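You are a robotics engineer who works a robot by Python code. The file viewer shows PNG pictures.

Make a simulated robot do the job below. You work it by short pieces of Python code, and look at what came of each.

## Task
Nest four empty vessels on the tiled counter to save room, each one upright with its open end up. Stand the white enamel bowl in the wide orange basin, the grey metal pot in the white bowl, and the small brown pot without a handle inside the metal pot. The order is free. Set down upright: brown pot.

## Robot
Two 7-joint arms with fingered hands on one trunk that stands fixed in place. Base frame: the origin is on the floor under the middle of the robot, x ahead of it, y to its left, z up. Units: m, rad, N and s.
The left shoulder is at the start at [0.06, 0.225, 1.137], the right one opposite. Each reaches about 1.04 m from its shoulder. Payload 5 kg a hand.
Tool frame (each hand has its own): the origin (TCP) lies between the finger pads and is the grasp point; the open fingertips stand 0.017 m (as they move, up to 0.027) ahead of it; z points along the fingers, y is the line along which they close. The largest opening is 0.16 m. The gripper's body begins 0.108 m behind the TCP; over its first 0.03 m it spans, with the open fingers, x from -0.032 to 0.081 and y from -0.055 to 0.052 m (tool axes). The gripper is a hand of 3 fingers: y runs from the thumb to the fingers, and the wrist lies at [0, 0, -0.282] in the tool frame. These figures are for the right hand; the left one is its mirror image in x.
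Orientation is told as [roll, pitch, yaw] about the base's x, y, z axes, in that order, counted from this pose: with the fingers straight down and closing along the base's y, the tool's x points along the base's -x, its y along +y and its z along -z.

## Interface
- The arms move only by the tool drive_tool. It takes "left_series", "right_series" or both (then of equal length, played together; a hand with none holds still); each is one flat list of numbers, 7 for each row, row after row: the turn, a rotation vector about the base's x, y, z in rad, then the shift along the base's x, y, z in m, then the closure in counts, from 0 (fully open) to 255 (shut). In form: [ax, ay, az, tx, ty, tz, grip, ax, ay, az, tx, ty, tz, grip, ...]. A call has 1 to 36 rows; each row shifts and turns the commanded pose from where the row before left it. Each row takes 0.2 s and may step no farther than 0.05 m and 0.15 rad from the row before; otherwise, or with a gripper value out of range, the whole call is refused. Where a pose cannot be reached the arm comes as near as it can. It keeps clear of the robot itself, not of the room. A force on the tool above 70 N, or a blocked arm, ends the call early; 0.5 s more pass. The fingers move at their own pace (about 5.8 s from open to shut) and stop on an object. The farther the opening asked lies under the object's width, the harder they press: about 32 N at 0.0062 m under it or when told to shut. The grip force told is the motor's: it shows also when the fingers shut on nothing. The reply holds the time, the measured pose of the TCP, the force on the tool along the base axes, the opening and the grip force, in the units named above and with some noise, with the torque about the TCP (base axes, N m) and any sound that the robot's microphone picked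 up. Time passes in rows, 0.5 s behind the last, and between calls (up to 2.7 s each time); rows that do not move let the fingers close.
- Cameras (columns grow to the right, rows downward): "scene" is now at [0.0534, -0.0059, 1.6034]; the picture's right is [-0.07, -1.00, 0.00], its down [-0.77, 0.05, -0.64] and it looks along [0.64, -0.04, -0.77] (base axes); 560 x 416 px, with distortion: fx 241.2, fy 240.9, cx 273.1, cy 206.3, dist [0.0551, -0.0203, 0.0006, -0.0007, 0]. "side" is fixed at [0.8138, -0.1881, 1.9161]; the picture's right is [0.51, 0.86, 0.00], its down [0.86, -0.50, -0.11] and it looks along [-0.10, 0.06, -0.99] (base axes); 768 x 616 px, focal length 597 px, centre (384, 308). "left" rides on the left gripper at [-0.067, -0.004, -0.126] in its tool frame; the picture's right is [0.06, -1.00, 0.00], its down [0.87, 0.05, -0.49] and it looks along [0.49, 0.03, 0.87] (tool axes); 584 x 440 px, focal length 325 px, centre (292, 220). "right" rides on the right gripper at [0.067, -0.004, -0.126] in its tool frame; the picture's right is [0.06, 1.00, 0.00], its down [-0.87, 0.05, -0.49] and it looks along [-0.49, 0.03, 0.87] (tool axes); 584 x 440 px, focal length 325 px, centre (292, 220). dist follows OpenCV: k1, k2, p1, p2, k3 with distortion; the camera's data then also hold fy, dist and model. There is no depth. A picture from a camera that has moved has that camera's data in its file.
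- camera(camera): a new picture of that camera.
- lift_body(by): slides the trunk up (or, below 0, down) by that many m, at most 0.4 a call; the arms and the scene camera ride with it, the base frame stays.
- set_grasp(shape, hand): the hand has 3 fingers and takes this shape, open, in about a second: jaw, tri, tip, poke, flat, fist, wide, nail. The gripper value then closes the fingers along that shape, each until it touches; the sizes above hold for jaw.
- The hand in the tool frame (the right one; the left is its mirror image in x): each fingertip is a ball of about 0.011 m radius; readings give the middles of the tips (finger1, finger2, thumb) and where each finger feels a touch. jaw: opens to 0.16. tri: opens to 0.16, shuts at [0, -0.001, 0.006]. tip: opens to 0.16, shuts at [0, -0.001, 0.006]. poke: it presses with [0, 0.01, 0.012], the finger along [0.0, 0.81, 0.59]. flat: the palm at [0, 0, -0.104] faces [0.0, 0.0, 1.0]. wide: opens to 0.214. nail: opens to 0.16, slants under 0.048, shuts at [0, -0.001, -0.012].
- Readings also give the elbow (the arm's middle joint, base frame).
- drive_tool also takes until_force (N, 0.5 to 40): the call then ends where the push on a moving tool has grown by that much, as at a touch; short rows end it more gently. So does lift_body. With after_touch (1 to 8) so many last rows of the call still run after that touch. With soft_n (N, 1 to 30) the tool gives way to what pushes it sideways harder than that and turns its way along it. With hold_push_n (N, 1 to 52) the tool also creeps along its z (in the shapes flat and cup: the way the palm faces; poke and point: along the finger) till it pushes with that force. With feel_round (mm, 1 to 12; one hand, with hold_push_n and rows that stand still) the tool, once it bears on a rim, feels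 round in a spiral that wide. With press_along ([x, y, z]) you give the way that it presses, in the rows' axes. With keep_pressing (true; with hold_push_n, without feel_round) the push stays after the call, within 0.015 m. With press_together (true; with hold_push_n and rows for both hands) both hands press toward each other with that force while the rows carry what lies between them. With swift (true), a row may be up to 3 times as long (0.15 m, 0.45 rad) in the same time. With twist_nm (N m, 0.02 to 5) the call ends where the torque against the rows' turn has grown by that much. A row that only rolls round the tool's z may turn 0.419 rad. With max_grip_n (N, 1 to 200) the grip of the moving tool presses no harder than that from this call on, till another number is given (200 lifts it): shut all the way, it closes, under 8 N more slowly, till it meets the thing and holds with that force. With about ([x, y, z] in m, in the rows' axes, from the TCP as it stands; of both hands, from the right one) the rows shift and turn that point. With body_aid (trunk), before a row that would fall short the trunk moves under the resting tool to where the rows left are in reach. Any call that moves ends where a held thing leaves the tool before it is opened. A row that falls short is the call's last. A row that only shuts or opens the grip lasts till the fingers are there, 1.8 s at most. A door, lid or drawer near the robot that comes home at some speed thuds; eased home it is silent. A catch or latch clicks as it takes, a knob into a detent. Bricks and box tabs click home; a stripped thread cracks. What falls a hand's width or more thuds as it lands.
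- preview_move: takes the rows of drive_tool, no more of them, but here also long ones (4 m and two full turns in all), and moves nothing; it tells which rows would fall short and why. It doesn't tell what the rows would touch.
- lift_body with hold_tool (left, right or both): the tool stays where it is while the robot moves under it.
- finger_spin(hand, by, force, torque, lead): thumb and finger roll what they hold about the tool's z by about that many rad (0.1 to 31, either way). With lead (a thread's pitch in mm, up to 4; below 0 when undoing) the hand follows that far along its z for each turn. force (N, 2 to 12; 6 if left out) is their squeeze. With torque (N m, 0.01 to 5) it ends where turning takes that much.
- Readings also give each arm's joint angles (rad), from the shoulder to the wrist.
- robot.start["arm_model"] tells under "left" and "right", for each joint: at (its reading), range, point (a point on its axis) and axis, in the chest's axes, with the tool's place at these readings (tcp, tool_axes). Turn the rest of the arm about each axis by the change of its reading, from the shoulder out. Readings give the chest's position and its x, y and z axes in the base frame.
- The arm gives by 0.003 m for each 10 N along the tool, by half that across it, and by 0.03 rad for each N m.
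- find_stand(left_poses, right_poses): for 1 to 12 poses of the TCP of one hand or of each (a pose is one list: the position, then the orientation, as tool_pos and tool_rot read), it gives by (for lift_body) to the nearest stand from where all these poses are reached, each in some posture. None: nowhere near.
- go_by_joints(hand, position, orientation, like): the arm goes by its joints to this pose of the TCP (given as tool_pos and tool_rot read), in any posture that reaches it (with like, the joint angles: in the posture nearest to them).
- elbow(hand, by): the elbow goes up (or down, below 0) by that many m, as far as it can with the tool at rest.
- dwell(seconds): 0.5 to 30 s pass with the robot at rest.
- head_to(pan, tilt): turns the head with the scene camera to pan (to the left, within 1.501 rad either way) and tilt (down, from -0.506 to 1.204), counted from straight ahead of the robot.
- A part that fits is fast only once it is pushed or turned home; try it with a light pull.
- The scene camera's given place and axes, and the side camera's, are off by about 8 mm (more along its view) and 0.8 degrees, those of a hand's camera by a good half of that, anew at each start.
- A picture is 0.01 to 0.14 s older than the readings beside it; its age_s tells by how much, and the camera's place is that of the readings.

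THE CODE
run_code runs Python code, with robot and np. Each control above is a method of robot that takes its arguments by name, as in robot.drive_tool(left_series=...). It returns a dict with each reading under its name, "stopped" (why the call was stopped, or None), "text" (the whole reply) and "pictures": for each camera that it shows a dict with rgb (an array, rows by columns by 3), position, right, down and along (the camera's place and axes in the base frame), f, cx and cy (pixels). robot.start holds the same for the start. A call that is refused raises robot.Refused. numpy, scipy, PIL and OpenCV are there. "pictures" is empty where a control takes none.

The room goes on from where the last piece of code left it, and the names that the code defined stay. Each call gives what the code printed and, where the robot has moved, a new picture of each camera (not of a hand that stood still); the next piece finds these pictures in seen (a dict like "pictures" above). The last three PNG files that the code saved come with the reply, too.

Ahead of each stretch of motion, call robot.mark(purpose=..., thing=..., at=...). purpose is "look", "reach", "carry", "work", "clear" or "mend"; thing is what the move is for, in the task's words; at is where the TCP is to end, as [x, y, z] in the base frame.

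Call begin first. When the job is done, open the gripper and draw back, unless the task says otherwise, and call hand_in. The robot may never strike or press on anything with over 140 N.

Request:
begin()

```text
The code runs in /workdir/runs/start0.
t: 0.0
left_tool_pos: [0.5055, 0.1667, 1.1008]
left_tool_rot: [-0.001, 0.001, 0.0]
left_ft_force: [-0.1, -0.4, 0.0]
left_wrist_torque: [0.01, 0.05, -0.03]
left_opening: 0.1596
left_grasp_force: 0.1
left_shape: jaw
left_fingertips: [[-0.0146, 0.0898, 0.0059], [0.0154, 0.0913, 0.0065], [0.0002, -0.0926, 0.0054]]
left_joint angles: [-0.314, 0.286, -0.014, 1.869, -0.738, 1.323, 1.684]
left_elbow: [0.2049, 0.3101, 1.5036]
right_tool_pos: [0.5844, -0.3284, 1.1823]
right_tool_rot: [0.001, 0.0, 0.001]
right_ft_force: [-0.2, 1.3, -0.1]
right_wrist_torque: [-0.02, 0.02, 0.04]
right_opening: 0.1602
right_grasp_force: 0.0
right_shape: jaw
right_fingertips: [[0.0152, 0.0903, 0.007], [-0.0152, 0.09, 0.0065], [0.0, -0.0919, 0.005]]
right_joint angles: [0.065, 0.34, 0.129, 1.405, -0.922, 1.717, -1.976]
right_elbow: [0.2301, -0.3579, 1.4775]
trunk travel left (down, up): [-0.525, 0.065]
chest position: [-0.0005, -0.001, 1.137]
chest axes: [[1.0, 0.0, -0.0001], [0.0, 1.0, 0.0], [0.0001, 0.0, 1.0]]
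head pan, tilt: [-0.07, 0.876]
at 0 s; pictures: scene, right, left, side
```

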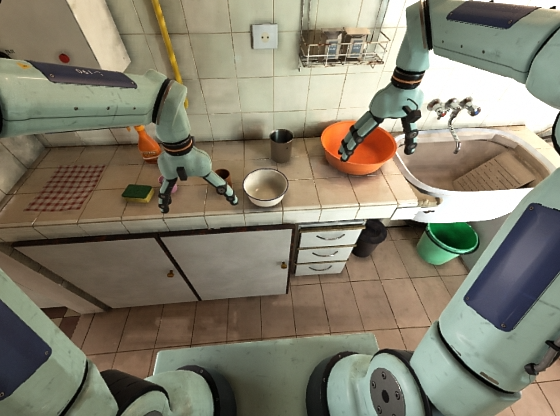

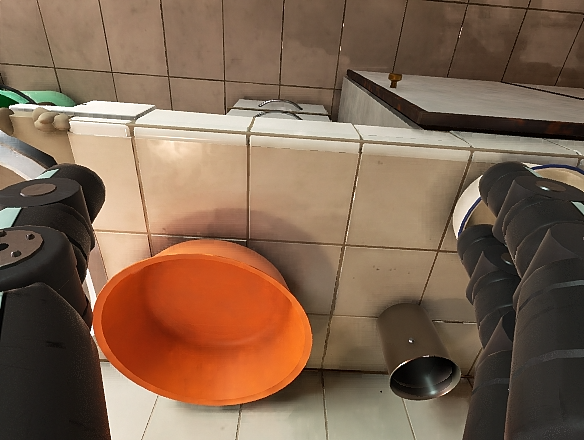

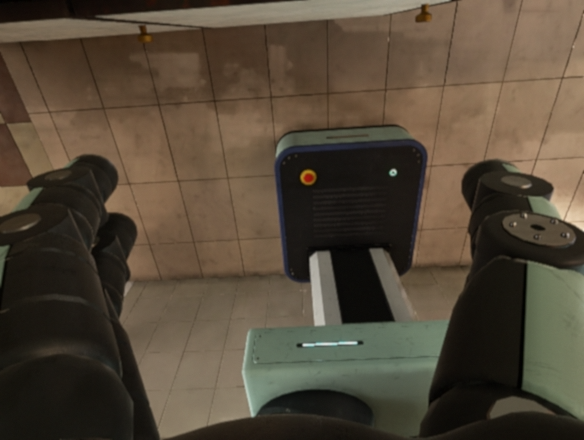

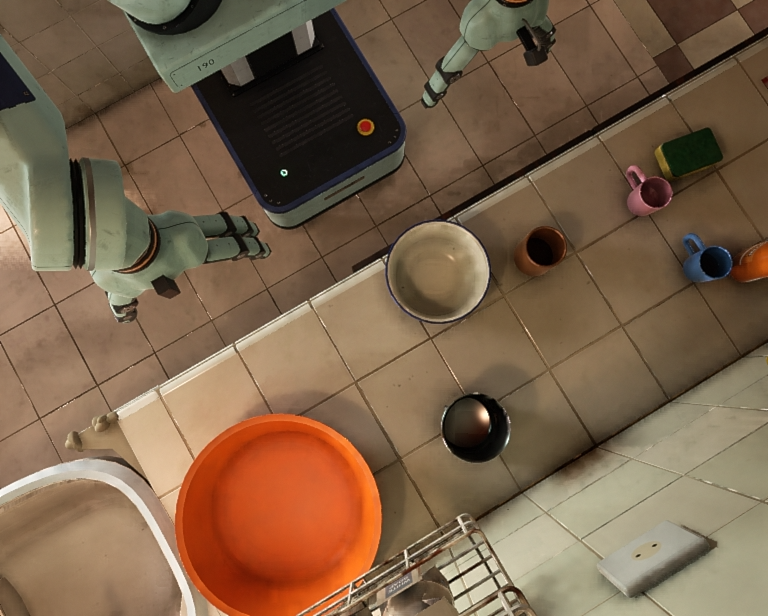

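```python
import cv2, json
from PIL import Image
S=robot.start
print(S.keys())
for k,p in S['pictures'].items():
    print(k,{a:(b if a!='rgb' else b.shape) for a,b in p.items()})
print(S['arm_model'])
def crop(p,x0,y0,x1,y1,s,name):
    im=Image.fromarray(p['rgb']).crop((x0,y0,x1,y1)).resize(((x1-x0)*s,(y1-y0)*s),Image.LANCZOS); im.save(name)
P=S['pictures']
crop(P['scene'],130,90,420,240,5,'a.png')
crop(P['side'],360,170,620,480,4,'b.png')
crop(P['side'],150,390,560,616,3,'c.png')
```

```text
dict_keys(['stopped', 'text', 't', 'left_tool_pos', 'left_tool_rot', 'left_ft_force', 'left_wrist_torque', 'left_opening', 'left_grasp_force', 'left_shape', 'left_fingertips', 'left_joint angles', 'left_elbow', 'right_tool_pos', 'right_tool_rot', 'right_ft_force', 'right_wrist_torque', 'right_opening', 'right_grasp_force', 'right_shape', 'right_fingertips', 'right_joint angles', 'right_elbow', 'trunk travel left (down, up)', 'chest position', 'chest axes', 'head pan, tilt', 'pictures', 'arm_model'])
scene {'position': array([ 0.0534, -0.0059,  1.6034]), 'right': array([-0.0703, -0.9975,  0.    ]), 'down': array([-0.7668,  0.0541, -0.6396]), 'along': array([ 0.638 , -0.045 , -0.7687]), 'f': 241.2, 'cx': 273.1, 'cy': 206.3, 'fy': 240.9, 'dist': array([ 0.0551, -0.0203,  0.0006, -0.0007,  0.    ]), 'model': 'radial', 'age_s': 0.038, 'rgb': (416, 560, 3)}
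right {'position': array([ 0.5182, -0.3322,  1.3093]), 'right': array([-6.170e-02,  9.981e-01,  3.000e-04]), 'down': array([0.8689, 0.0535, 0.4923]), 'along': array([ 0.4913,  0.0306, -0.8705]), 'f': 325.1, 'cx': 292.0, 'cy': 220.0, 'age_s': 0.017, 'rgb': (440, 584, 3)}
left {'position': array([0.572 , 0.162 , 1.2273]), 'right': array([-0.0616, -0.9981,  0.0015]), 'down': array([-0.8687,  0.0544,  0.4923]), 'along': array([-0.4914,  0.029 , -0.8704]), 'f': 325.1, 'cx': 292.0, 'cy': 220.0, 'age_s': 0.029, 'rgb': (440, 584, 3)}
side {'position': array([ 0.8138, -0.1881,  1.9161]), 'right': array([0.5059, 0.8626, 0.    ]), 'down': array([ 0.8571, -0.5027, -0.1124]), 'along': array([-0.097 ,  0.0569, -0.9937]), 'f': 596.8, 'cx': 384.0, 'cy': 308.0, 'age_s': 0.055, 'rgb': (616, 768, 3)}
{'left': {'at': [-0.31486, 0.28571, -0.01361, 1.87012, -0.7388, 1.32261, 1.68512], 'range': [[-2.25147, 2.25147], [-1.46608, 2.05949], [-2.56563, 2.56563], [0.03491, 2.56563], [-2.86234, 2.86234], [-2.86234, 2.86234], [-3.00197, 3.00197]], 'point': [[0.0599, 0.1663, -0.1603], [0.0599, 0.2248, 0.0001], [0.0922, 0.2546, 0.1123], [0.2032, 0.3099, 0.3676], [0.3137, 0.2674, 0.3512], [0.5052, 0.1664, 0.2469], [0.5052, 0.1664, 0.1769]], 'axis': [[-0.0001, 0.3429, 0.9394], [0.3098, 0.8932, -0.326], [-0.2679, -0.247, -0.9312], [0.2973, 0.8982, -0.3238], [-0.7967, 0.4203, 0.4343], [0.0987, 0.8603, 0.5001], [-0.0001, 0.0001, 1.0]], 'slides': [False, False, False, False, False, False, False], 'tcp': [0.5052, 0.1664, -0.0349], 'tool_axes': [[-1.0, 0.0, -0.0001], [0.0, 1.0, -0.0001], [0.0001, -0.0001, -1.0]]}, 'right': {'at': [0.0651, 0.34034, 0.12915, 1.40586, -0.92101, 1.7181, -1.97624], 'range': [[-2.25147, 2.25147], [-1.46608, 2.05949], [-2.56563, 2.56563], [0.03491, 2.56563], [-2.86234, 2.86234], [-2.86234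, 2.86234], [-3.00197, 3.00197]], 'point': [[0.0599, -0.1662, -0.1603], [0.0599, -0.2248, 0.0001], [0.1, -0.2662, 0.1059], [0.2303, -0.3559, 0.3416], [0.3482, -0.3569, 0.3614], [0.5844, -0.3284, 0.3279], [0.5845, -0.3284, 0.2579]], 'axis': [[0.0001, 0.3429, -0.9394], [0.065, 0.9374, 0.3422], [0.333, -0.3436, 0.8781], [-0.0567, 0.9223, 0.3824], [0.9831, 0.1183, -0.1395], [0.3421, 0.7961, -0.4993], [0.0005, 0.0009, -1.0]], 'slides': [False, False, False, False, False, False, False], 'tcp': [0.5846, -0.3282, 0.0461], 'tool_axes': [[-1.0, 0.0003, -0.0005], [0.0003, 1.0, 0.0009], [0.0005, 0.0009, -1.0]]}}
at 0 s; pictures: a.png, b.png, c.png
```

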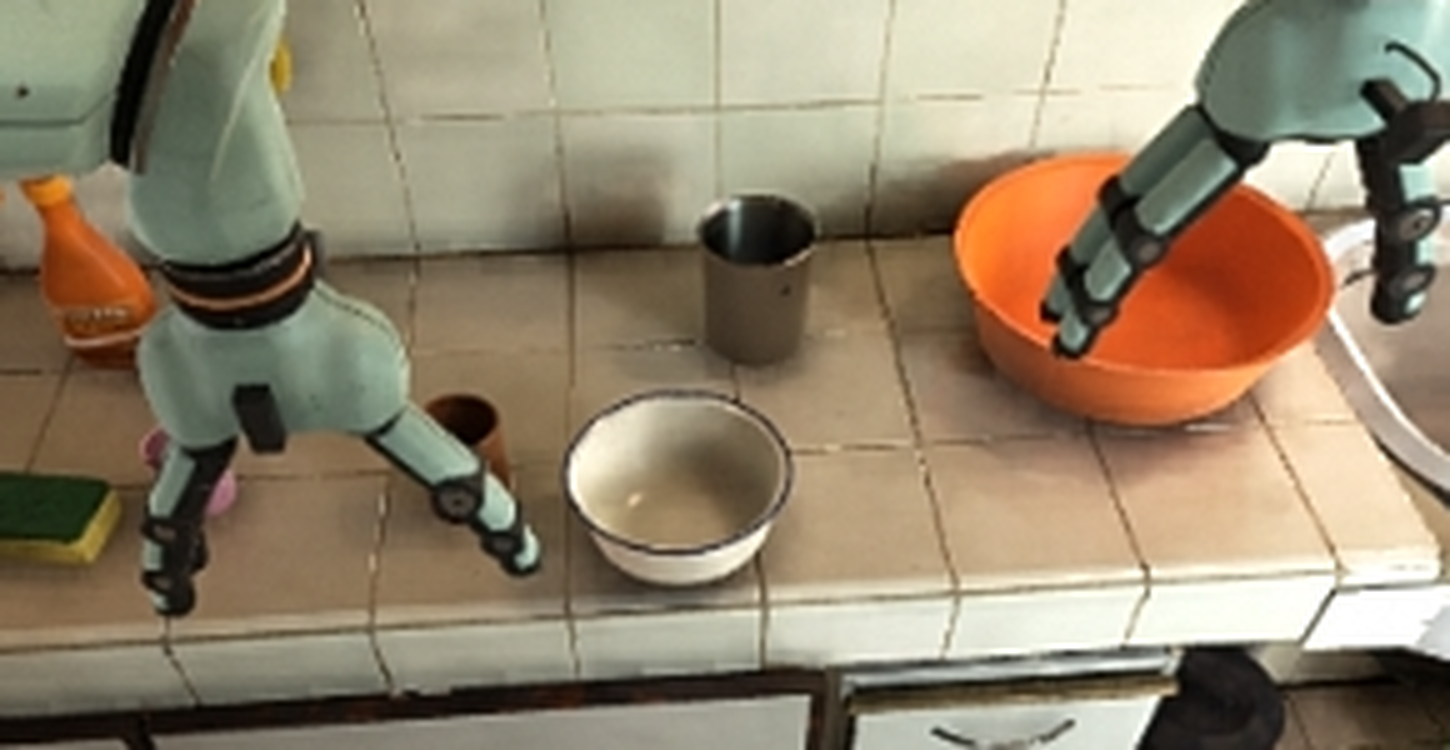

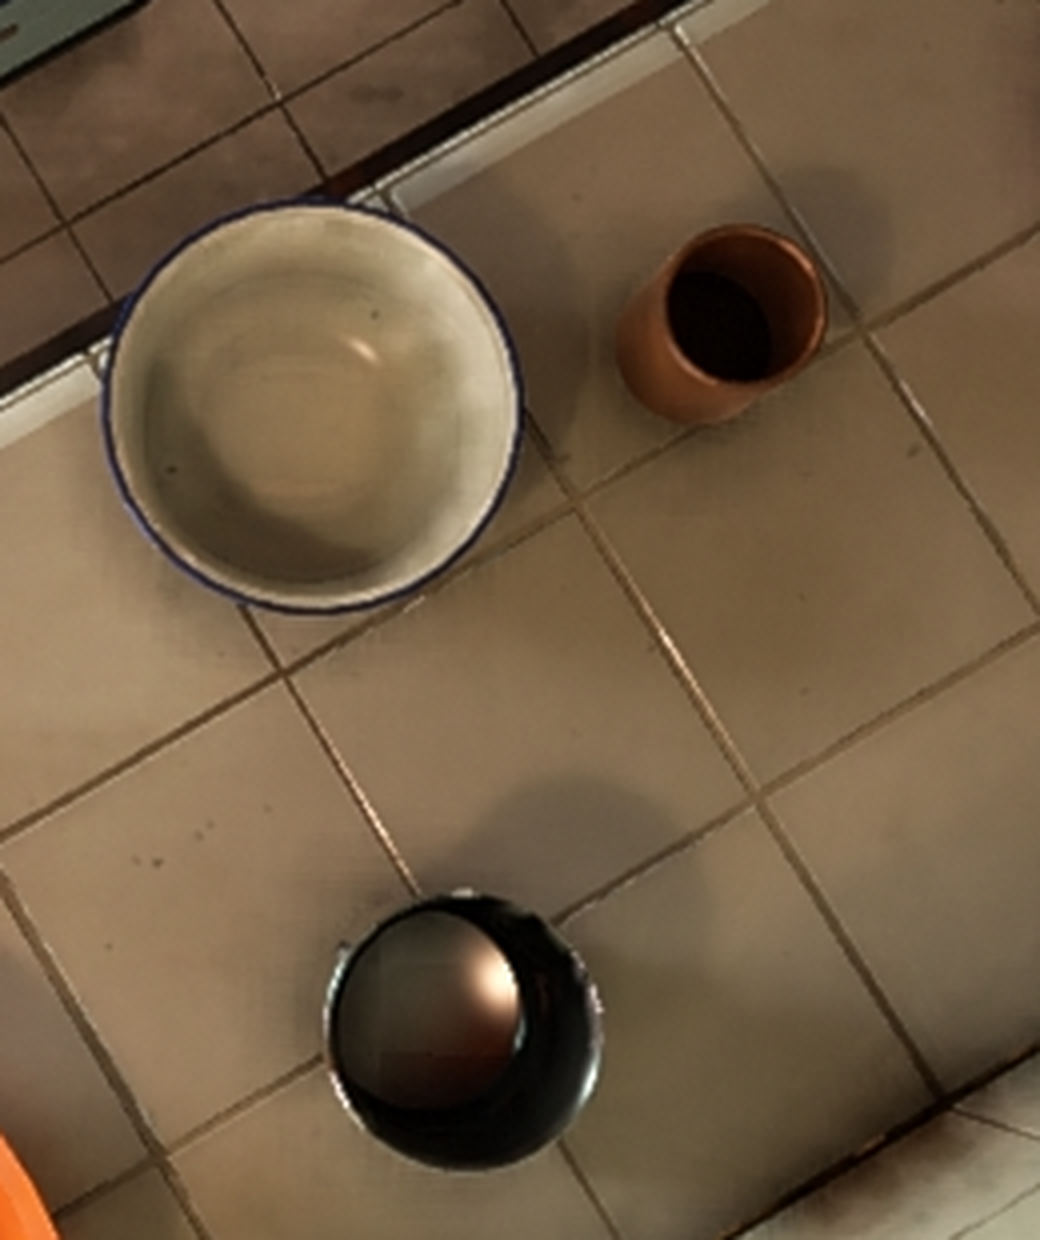

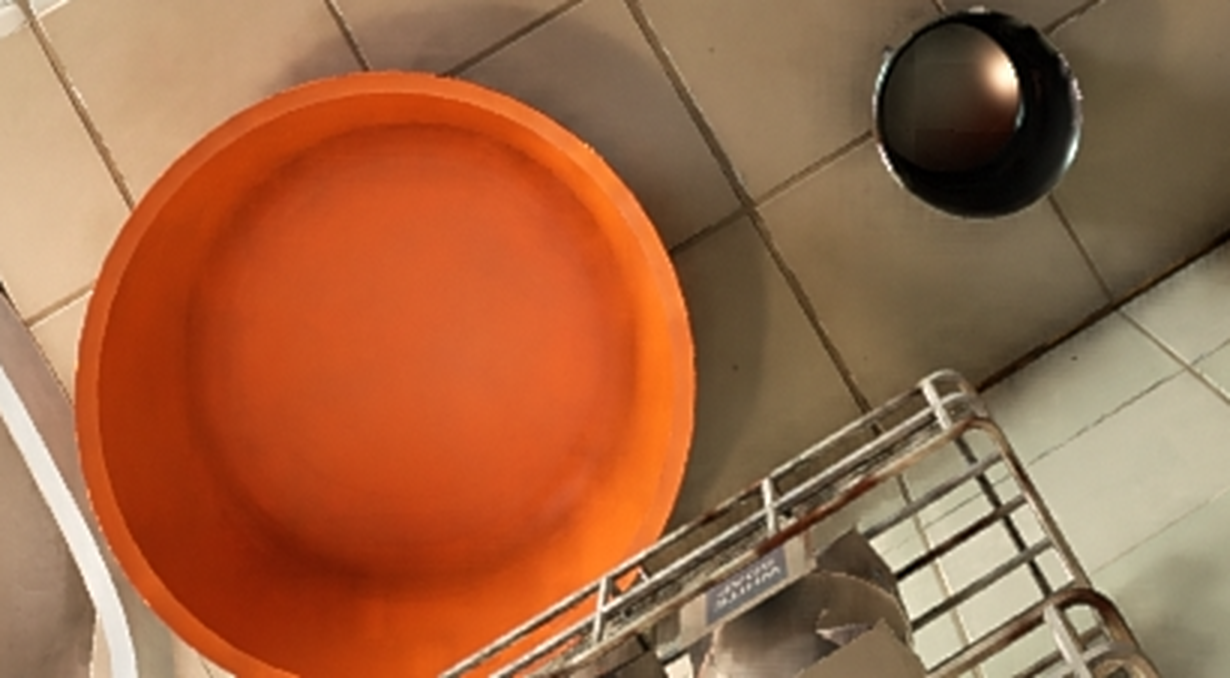

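```python
from scipy.optimize import least_squares
from scipy.spatial.transform import Rotation as Rot
def Rc(p): return np.array([p['right'],p['down'],p['along']],float)
def proj(p,X):
    X=np.atleast_2d(X).astype(float); c=(X-p['position'])@Rc(p).T
    x=c[:,0]/c[:,2]; y=c[:,1]/c[:,2]
    if 'dist' in p:
        k1,k2,p1,p2,k3=p['dist']; r2=x*x+y*y; g=1+k1*r2+k2*r2**2+k3*r2**3
        x,y=x*g+2*p1*x*y+p2*(r2+2*x*x), y*g+p1*(r2+2*y*y)+2*p2*x*y
    return np.c_[p['cx']+p['f']*x,p['cy']+p.get('fy',p['f'])*y]
def ray(p,uv):
    uv=np.atleast_2d(uv).astype(float)
    K=np.array([[p['f'],0,p['cx']],[0,p.get('fy',p['f']),p['cy']],[0,0,1]])
    n=cv2.undistortPoints(uv.reshape(-1,1,2),K,np.array(p.get('dist',np.zeros(5)))).reshape(-1,2)
    d=np.c_[n,np.ones(len(n))]@Rc(p); return d/np.linalg.norm(d,axis=1)[:,None]
def onz(p,uv,z):
    d=ray(p,uv); t=(z-p['position'][2])/d[:,2]; return p['position']+d*t[:,None]
def tri(obs):
    A=np.zeros((3,3));b=np.zeros(3)
    for p,uv in obs:
        d=ray(p,uv)[0];M=np.eye(3)-np.outer(d,d);A+=M;b+=M@p['position']
    X=np.linalg.solve(A,b)
    return X,[np.round(proj(p,X)[0]-uv,1) for p,uv in obs]
def grid(p,x0,y0,x1,y1,s,name,step=10,pts=None,gamma=1):
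    a=p['rgb'][y0:y1,x0:x1]
    if gamma!=1: a=(255*(a/255.)**gamma).astype(np.uint8)
    im=cv2.resize(a,None,fx=s,fy=s,interpolation=cv2.INTER_CUBIC)
    for x in range((x0//step+1)*step,x1,step):
        X=int((x-x0+.5)*s); cv2.line(im,(X,0),(X,8),(255,255,0),1); cv2.putText(im,str(x),(X-12,20),0,0.4,(255,255,0),1)
    for y in range((y0//step+1)*step,y1,step):
        Y=int((y-y0+.5)*s); cv2.line(im,(0,Y),(8,Y),(255,255,0),1); cv2.putText(im,str(y),(10,Y+4),0,0.4,(255,255,0),1)
    if pts is not None:
        for u,v in pts:
            if abs(u)<5000 and abs(v)<5000: cv2.circle(im,(int((u-x0+.5)*s),int((v-y0+.5)*s)),1,(0,255,0),-1)
    Image.fromarray(im).save(name)
grid(P['right'],60,90,584,440,3,'a.png',20)
grid(P['scene'],230,0,450,250,5,'b.png')
grid(P['side'],280,490,560,616,5,'c.png')
```

```text
at 0 s; pictures: a.png, b.png, c.png
```

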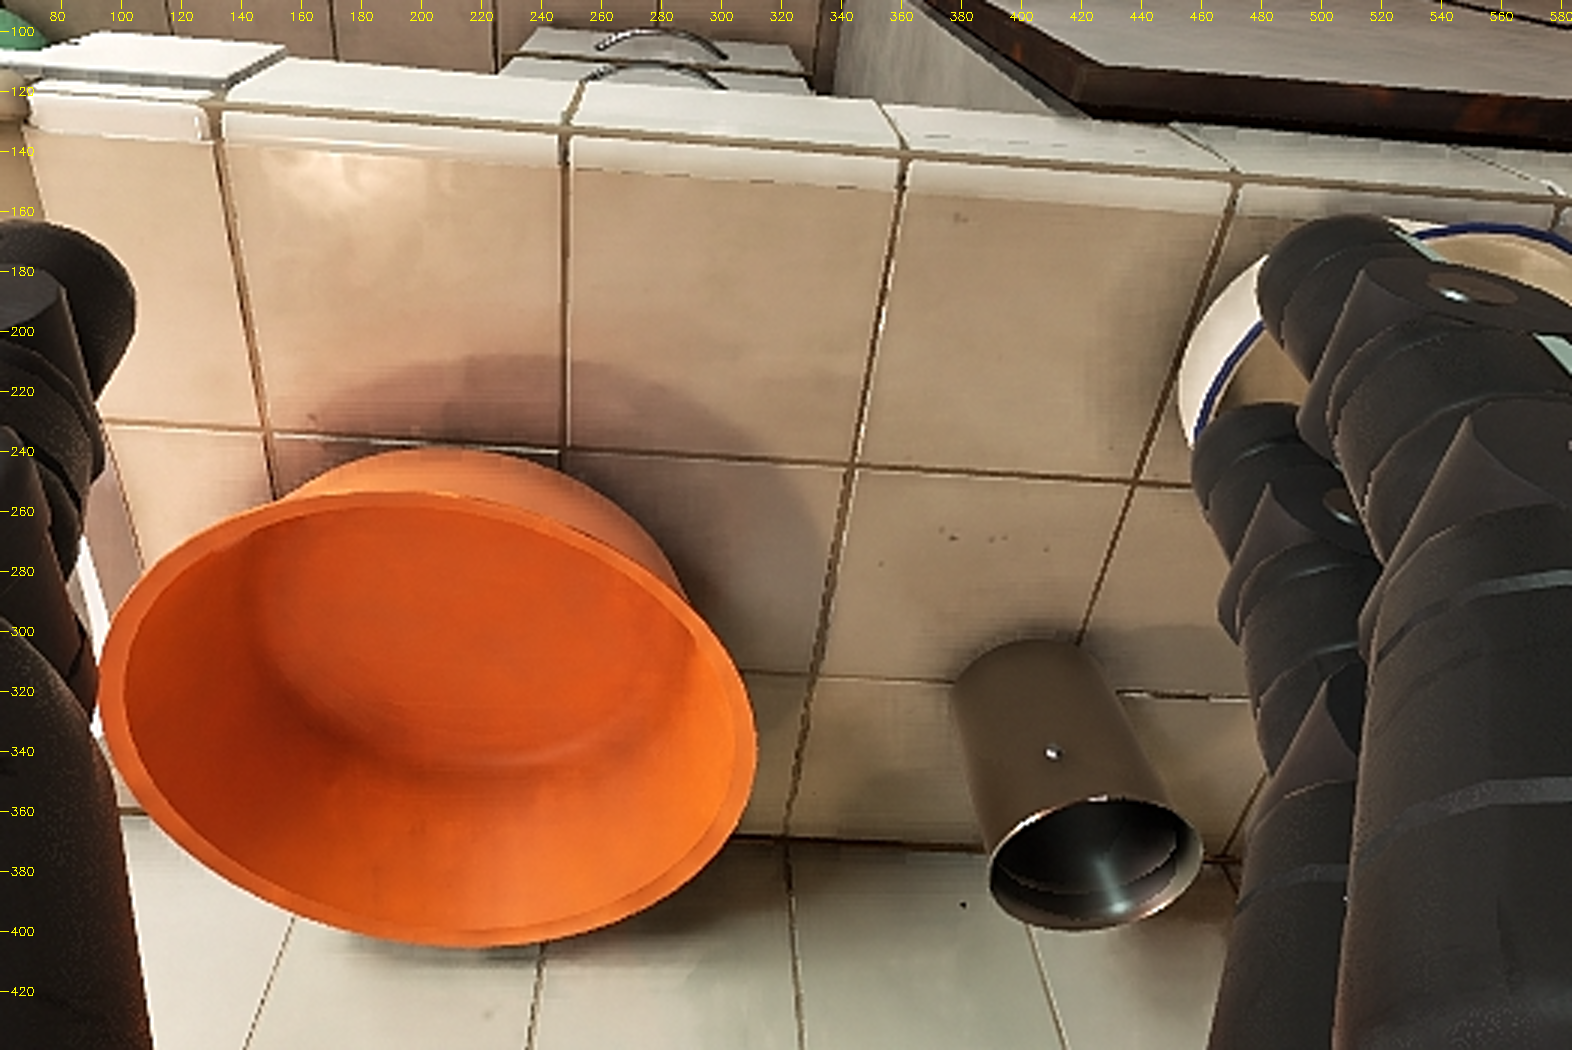

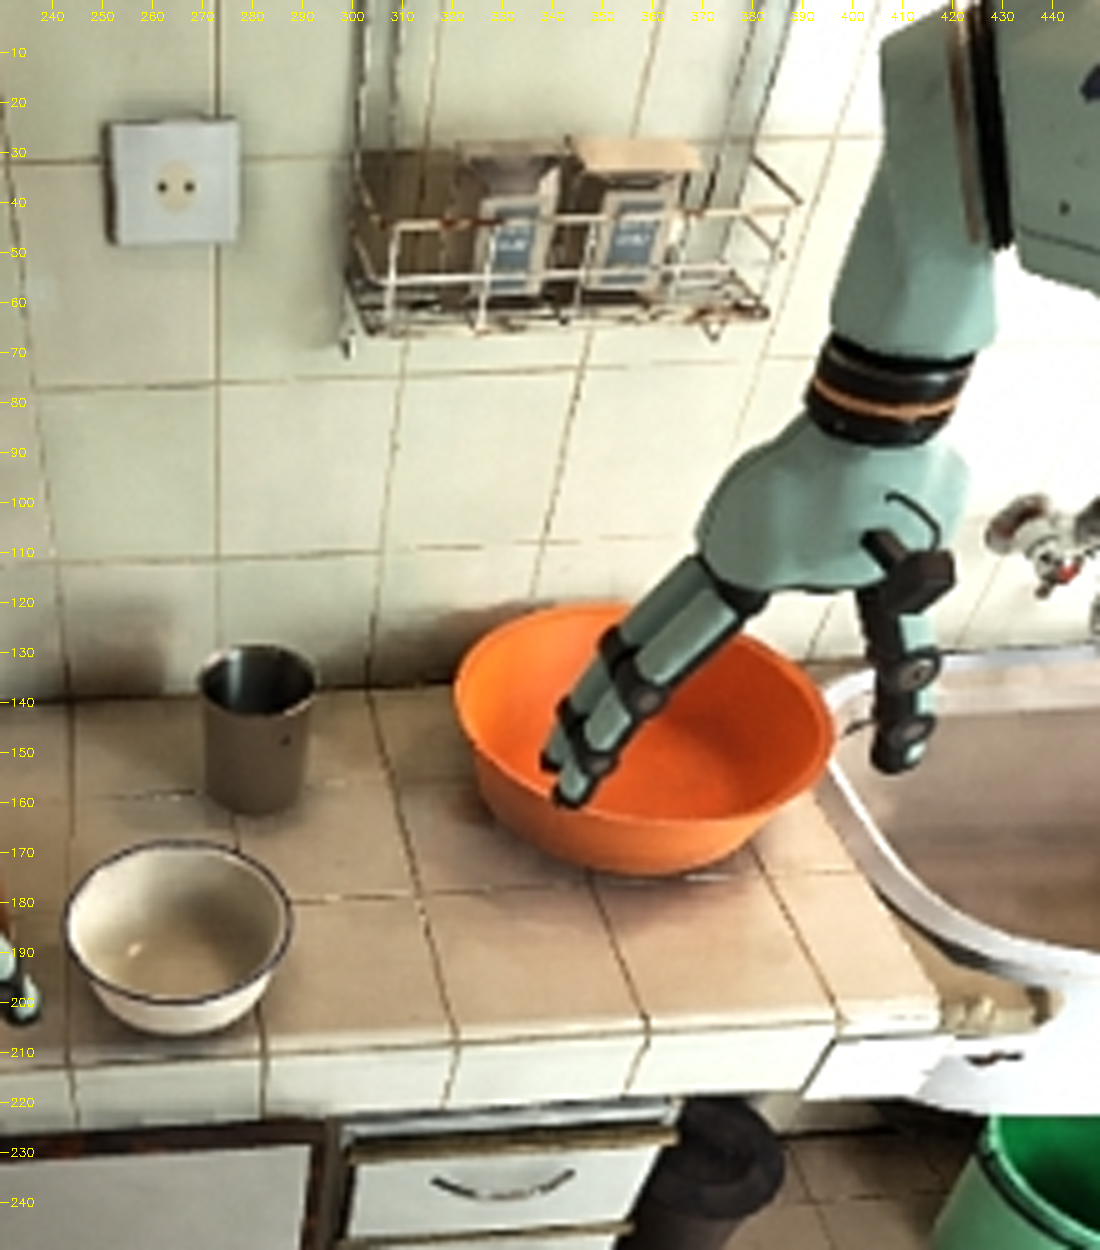

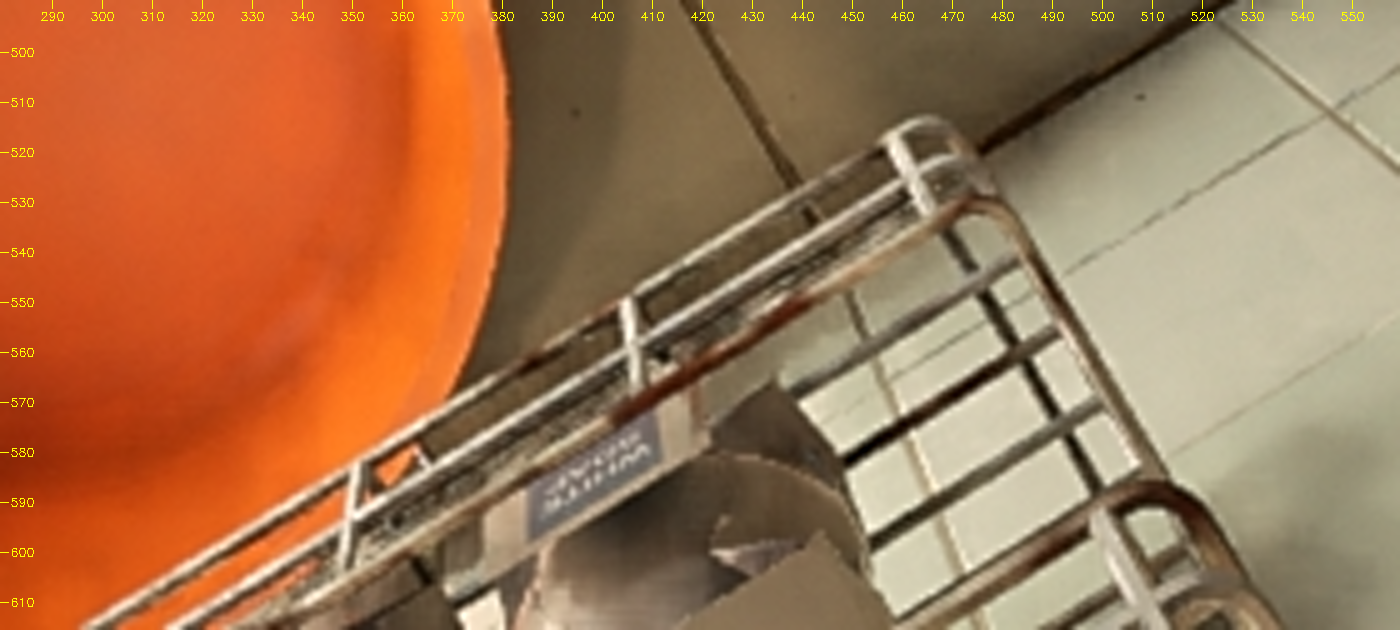

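```python
sc,rt,sd=P['scene'],P['right'],P['side']
pts={'L3r1':[(rt,(344,244.5)),(sd,(356,381)),(sc,(313.5,178))],
'L4r1':[(rt,(437.5,250)),(sd,(430.7,337.8))],
'L3r2':[(rt,(331,314.5)),(sd,(399.3,458))],
'L3f':[(rt,(361,140)),(sd,(309,301)),(sc,(321,208))],
'L2f':[(rt,(248,131)),(sd,(235,344)),(sc,(359,205.5))],
'rack_top':[(sd,(466,534)),(sc,(308.5,44.5))],
'rack_bot':[(sd,(458,517)),(sc,(307.5,66))],
'rack_top2':[(sd,(407,568)),(sc,(327.5,44))],
'rack_bot2':[(sd,(405,549)),(sc,(325.5,65))],
'L5w':[(sd,(596,445)),(sc,(244,140))]}
for k,o in pts.items(): print(k,*tri(o))
grid(sd,130,200,480,480,4,'a.png',20)
grid(sd,420,120,768,480,4,'b.png',20)
grid(sc,190,115,410,225,7,'c.png')
```

```text
L3r1 [ 0.79765236 -0.23324069  0.88288821] [array([-0.3, -0.2]), array([ 0.6, -0.3]), array([ 0.2, -0.1])]
L4r1 [ 0.79824004 -0.08498696  0.88519263] [array([-0.5,  0.2]), array([ 0.2, -0.5])]
L3r2 [ 0.9461641  -0.23579277  0.88662458] [array([-0.,  0.]), array([-0., -0.])]
L3f [ 0.63431555 -0.23390003  0.87732726] [array([-1.3,  0.6]), array([ 0.7, -1. ]), array([0.1, 0. ])]
L2f [ 0.63408632 -0.38343206  0.87740148] [array([-0. ,  2.6]), array([-0.1, -1. ]), array([0.3, 0.5])]
rack_top [ 0.9861764 -0.1937914  1.3171488] [array([ 3., -1.]), array([0.9, 0.1])]
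rack_bot [ 0.98466275 -0.19524573  1.25284722] [array([ 0.6, -0.3]), array([0.2, 0. ])]
rack_top2 [ 0.98451656 -0.25842624  1.31755443] [array([ 3.7, -1.3]), array([ 1.2, -0. ])]
rack_bot2 [ 0.98417862 -0.2604008   1.25417258] [array([ 1.3, -0.5]), array([0.4, 0. ])]
L5w [1.09842385 0.06572029 0.87884   ] [array([ 0.9, -0.4]), array([0.3, 0.1])]
at 0 s; pictures: a.png, b.png, c.png
```

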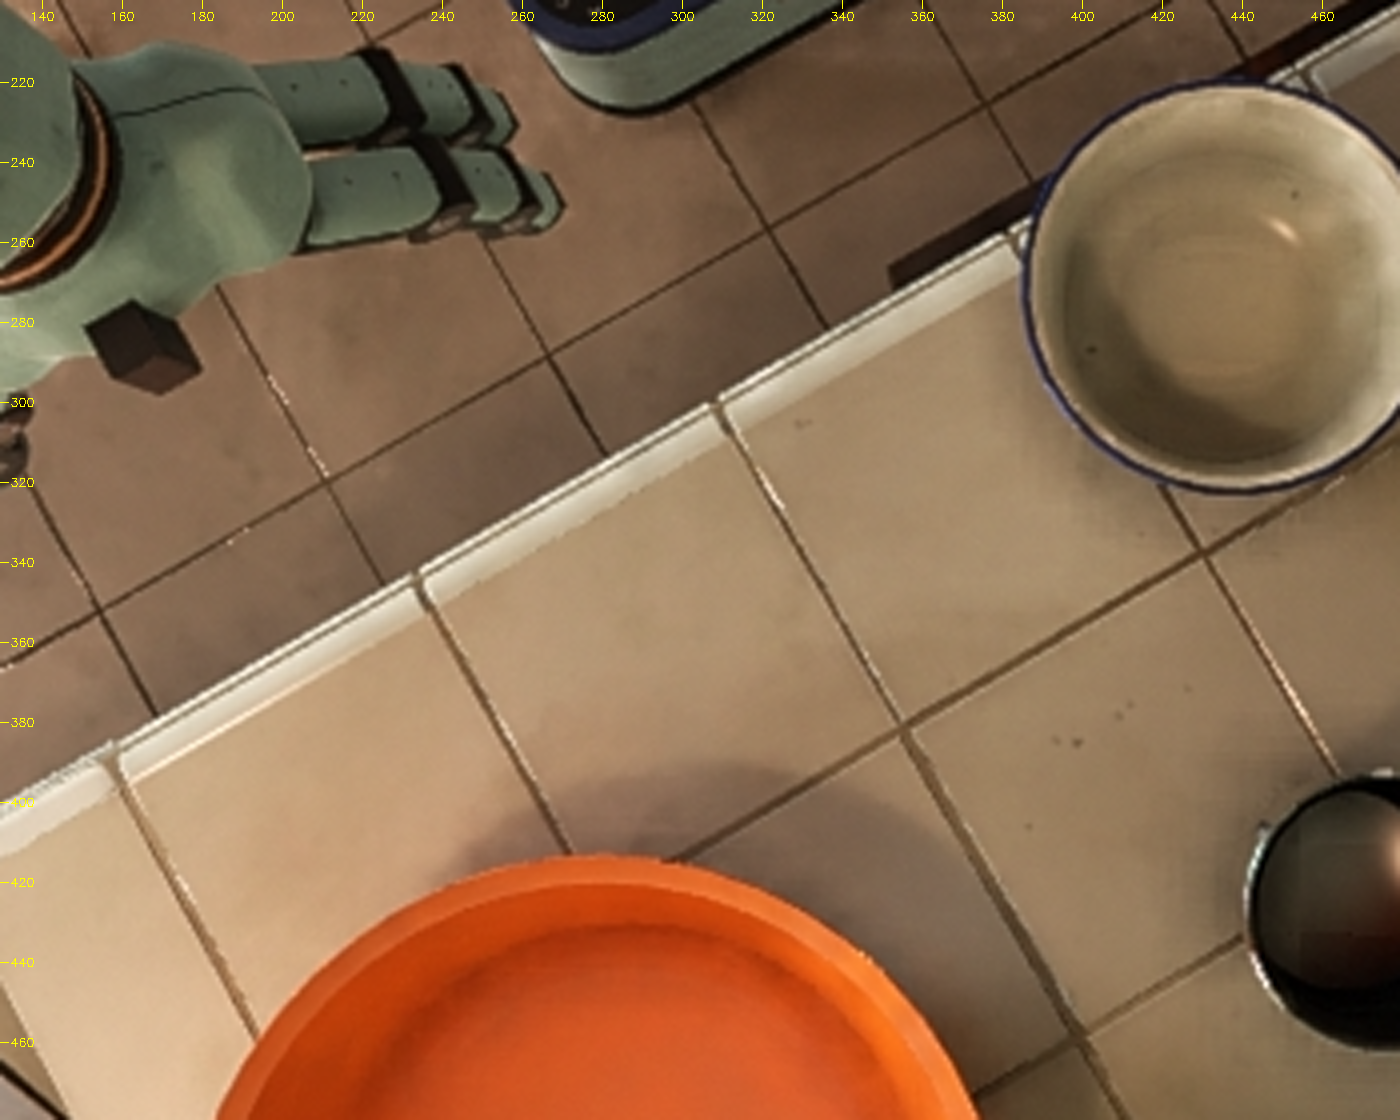

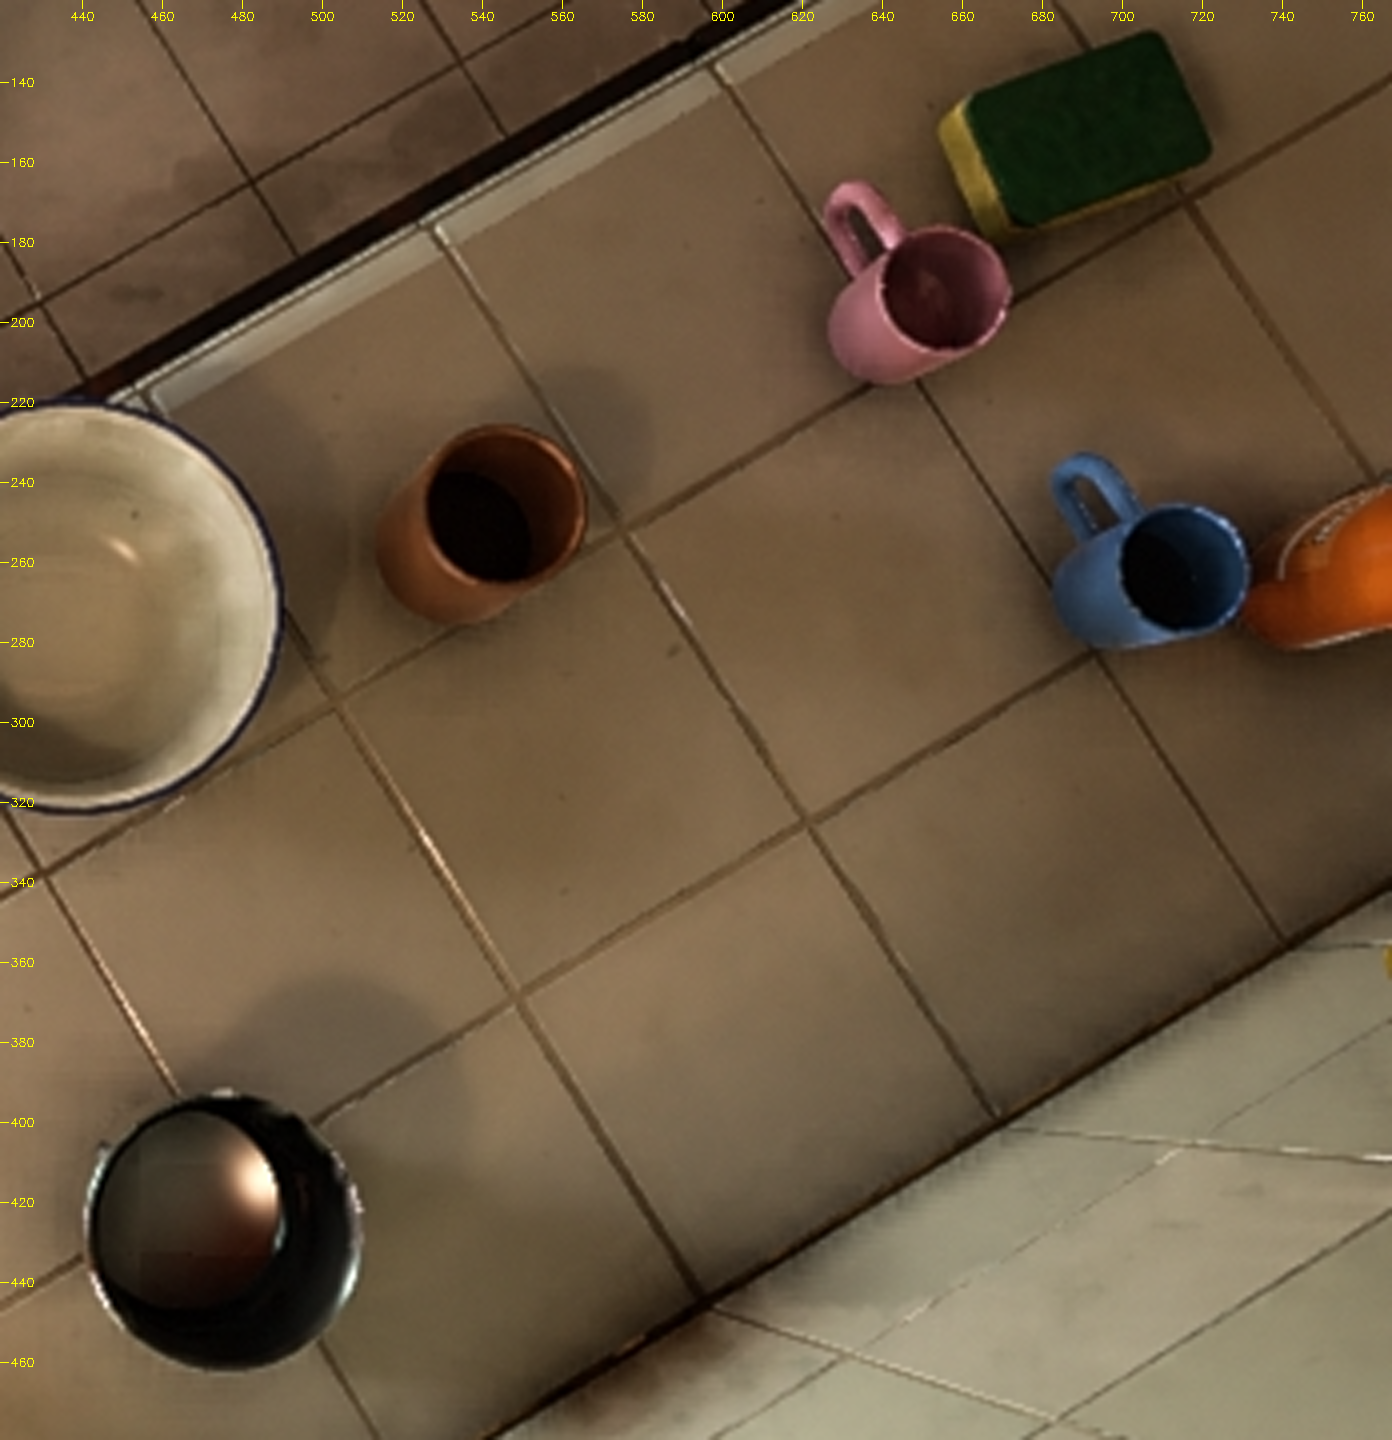

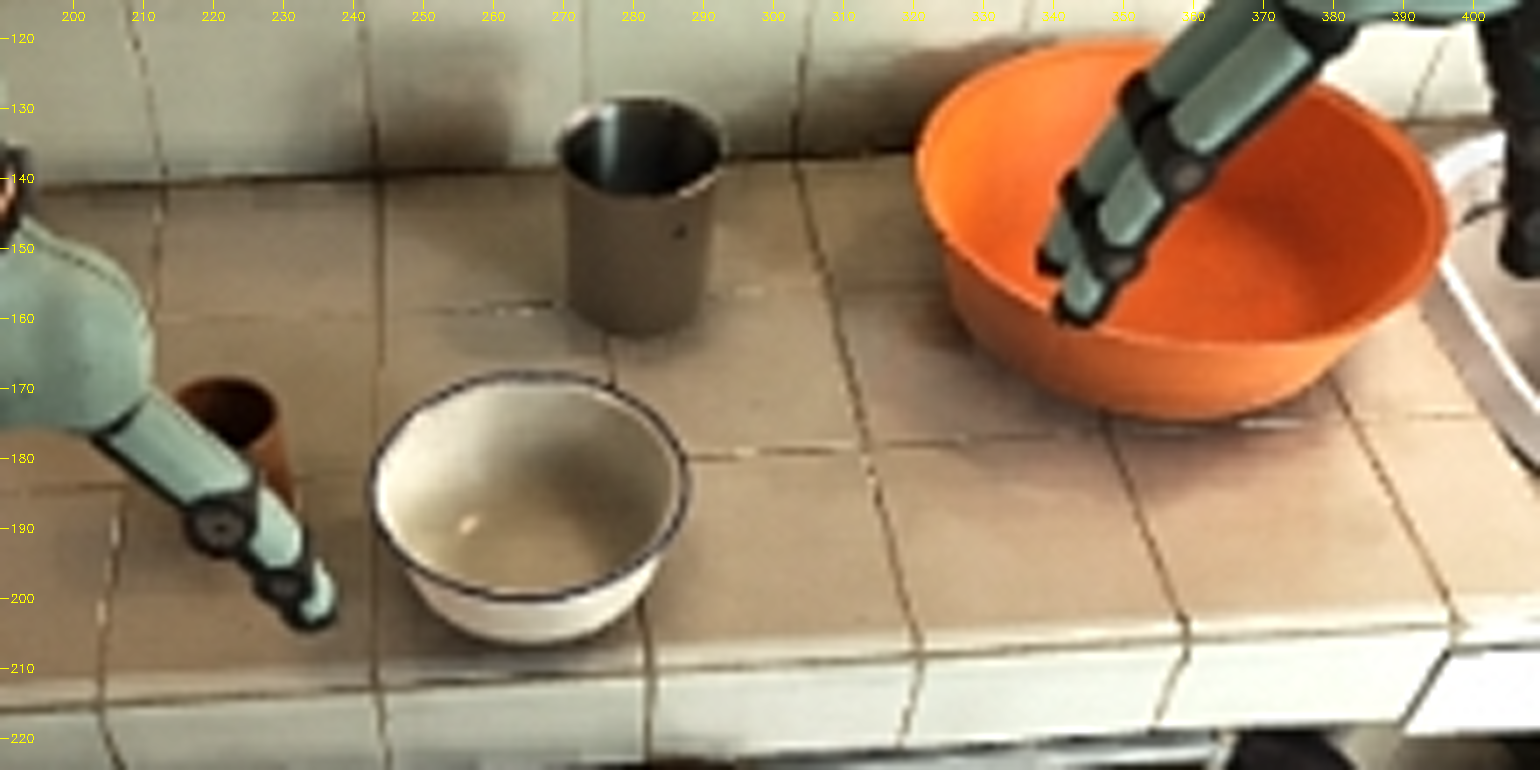

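```python
def G(x0,y0,s,L): return [(x/s+x0-.5,y/s+y0-.5) for x,y in L]
def circ(c,n=360):
    t=np.linspace(0,2*np.pi,n,endpoint=False); return np.c_[c[0]+c[3]*np.cos(t),c[1]+c[3]*np.sin(t),np.full(n,c[2])]
def fitc(obs,c0,fixz=None):
    def f(c):
        r=[]
        for p,uv in obs:
            X=onz(p,uv,c[2]); d=X[:,:2]-c[:2]; n=np.linalg.norm(d,axis=1)
            Y=X.copy(); Y[:,:2]=c[:2]+d/n[:,None]*c[3]
            T=Y.copy(); T[:,:2]+=1e-4*np.c_[-d[:,1],d[:,0]]/n[:,None]
            a=proj(p,Y); t=proj(p,T)-a; t/=np.linalg.norm(t,axis=1)[:,None]
            e=np.array(uv)-a; r+=list(e[:,0]*t[:,1]-e[:,1]*t[:,0])
        if fixz is not None: r.append((c[2]-fixz)*1e5)
        return np.array(r)
    s=least_squares(f,c0); return s.x,np.sqrt(np.mean(s.fun**2))
bowl_sd=G(360,170,4,[(103,400),(522,410),(315,201),(320,610),(165,260),(460,262),(460,555),(170,555)])
bowl_sc=G(190,115,7,[(371,490),(687,480),(530,376),(530,598),(420,405),(640,403),(420,567),(640,561)])
bowl_rt=G(60,90,3,[(1198,435),(1215,380),(1255,328),(1440,233),(1490,228),(1550,239)])
met_sd=G(420,120,4,[(85,1225),(363,1230),(225,1090),(225,1371),(125,1133),(322,1132),(320,1330),(128,1330)])
met_sc=G(190,115,7,[(556,150),(724,145),(640,97),(640,198),(580,114),(700,111),(582,186),(700,182)])
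met_rt=G(60,90,3,[(988,880),(1203,848),(1105,796),(1085,931),(1030,817),(1170,806),(1010,913),(1165,903)])
bas_sd=G(150,390,3,[(76,400),(695,380),(390,71),(170,165),(590,147),(655,540),(130,580),(250,675)])
bas_sc=G(190,115,7,[(916,165),(1448,215),(1090,41),(1220,350),(980,68),(960,260),(1380,312),(1380,115)])
bas_rt=G(60,90,3,[(97,685),(757,745),(390,490),(480,947),(200,533),(600,538),(200,865),(680,875)])
br_sd=G(420,120,4,[(424,505),(588,505),(503,424),(508,586),(448,447),(563,447),(565,561),(450,563)])
br_sc=G(190,115,7,[(228,377),(279,410),(178,395),(245,446),(265,387)])
C={}
for n,o,c0 in [('bowl',[(sd,bowl_sd),(sc,bowl_sc),(rt,bowl_rt)],[.72,-.02,.96,.08]),('met',[(sd,met_sd),(sc,met_sc),(rt,met_rt)],[.95,-.1,1,.05]),('bas',[(sd,bas_sd),(sc,bas_sc),(rt,bas_rt)],[.92,-.45,1,.15]),('br',[(sd,br_sd),(sc,br_sc)],[.75,.15,.97,.03])]:
    C[n],e=fitc(o,c0); print(n,C[n].round(4),e)
    for oo in o: print('   ',fitc([oo],C[n],C[n][2])[0].round(4))
# bottoms
print('br bottom',fitc([(sd,G(420,120,4,[(377,545),(385,580),(410,610),(450,624),(485,618),(385,512)]))],[.75,.15,.883,.03],.883))
print('met bottom',fitc([(rt,G(60,90,3,[(951,700),(965,670),(1000,648),(1045,639),(1085,648)]))],[.95,-.1,.883,.05],.883))
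print('met bottom',fitc([(sc,G(190,115,7,[(568,300),(590,325),(635,338),(680,325),(700,300)]))],[.95,-.1,.883,.05],.883))
print('bas bottom',fitc([(rt,G(60,90,3,[(300,485),(370,456),(450,447),(530,462),(600,498),(660,560)]))],[.92,-.45,.883,.1],.883))
for h in ['left','right']:
    R=Rot.from_euler('xyz',S[h+'_tool_rot']).as_matrix()@np.diag([-1,1,-1.])
    X=np.array(S[h+'_tool_pos'])+np.array(S[h+'_fingertips'])@R.T
    print(h,proj(sd,X).round(1),proj(sc,X).round(1))
```

```text
bowl [ 0.7113 -0.0251  0.9585  0.0844] 0.9119921001097138
    [ 0.7116 -0.0269  0.9585  0.0848]
    [ 0.7058 -0.0215  0.9585  0.085 ]
    [ 0.7115 -0.0239  0.9585  0.0845]
met [ 0.9499 -0.1075  1.0024  0.0523] 0.703581056527902
    [ 0.9498 -0.108   1.0024  0.052 ]
    [ 0.9432 -0.1022  1.0024  0.0518]
    [ 0.9507 -0.1072  1.0024  0.0528]
bas [ 0.9165 -0.4362  0.9791  0.1574] 1.220085926268161
    [ 0.9168 -0.4354  0.9791  0.1564]
    [ 0.9177 -0.43    0.9791  0.1586]
    [ 0.9169 -0.4381  0.9791  0.1586]
br [0.7659 0.1467 0.9595 0.0334] 0.3294446438439009
    [0.7658 0.1466 0.9595 0.0335]
    [0.7678 0.1462 0.9595 0.0307]
br bottom (array([0.76694841, 0.1430129 , 0.883     , 0.03374952]), np.float64(0.06436088427341531))
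met bottom (array([ 0.96075574, -0.1012754 ,  0.883     ,  0.04821698]), np.float64(0.1274896656693497))
met bottom (array([ 0.95241496, -0.10193187,  0.883     ,  0.04439224]), np.float64(0.08142337312613714))
bas bottom (array([ 0.92686481, -0.44352227,  0.883     ,  0.12685016]), np.float64(0.20736047927866402))
left [[545.2  45.3]
 [535.   28.3]
 [432.6  97.1]] [[167.  199.7]
 [164.2 208.2]
 [233.2 200.1]]
right [[252.4 228.1]
 [263.8 248.4]
 [130.  310.6]] [[344.  157.6]
 [341.4 150.6]
 [407.5 150.2]]
at 0 s; pictures: none, as the robot has not moved
```

```python
def avg(cam,n=6):
    ps=[robot.camera(camera=cam)['pictures'][cam] for i in range(n)]
    p=dict(ps[-1]); p['rgb']=np.mean([q['rgb'].astype(float) for q in ps],0).round().astype(np.uint8)
    for k in ['position','right','down','along']: p[k]=np.mean([q[k] for q in ps],0)
    return p
sc0=avg('scene'); sd0=avg('side'); rt0=avg('right')
grid(sc0,145,130,250,220,12,'a.png',5,gamma=.7)
grid(sd0,405,0,570,120,8,'b.png',gamma=.7)
grid(sd0,500,215,580,290,14,'c.png',5,gamma=.5)
```

```text
at 0 s; pictures: a.png, b.png, c.png
```

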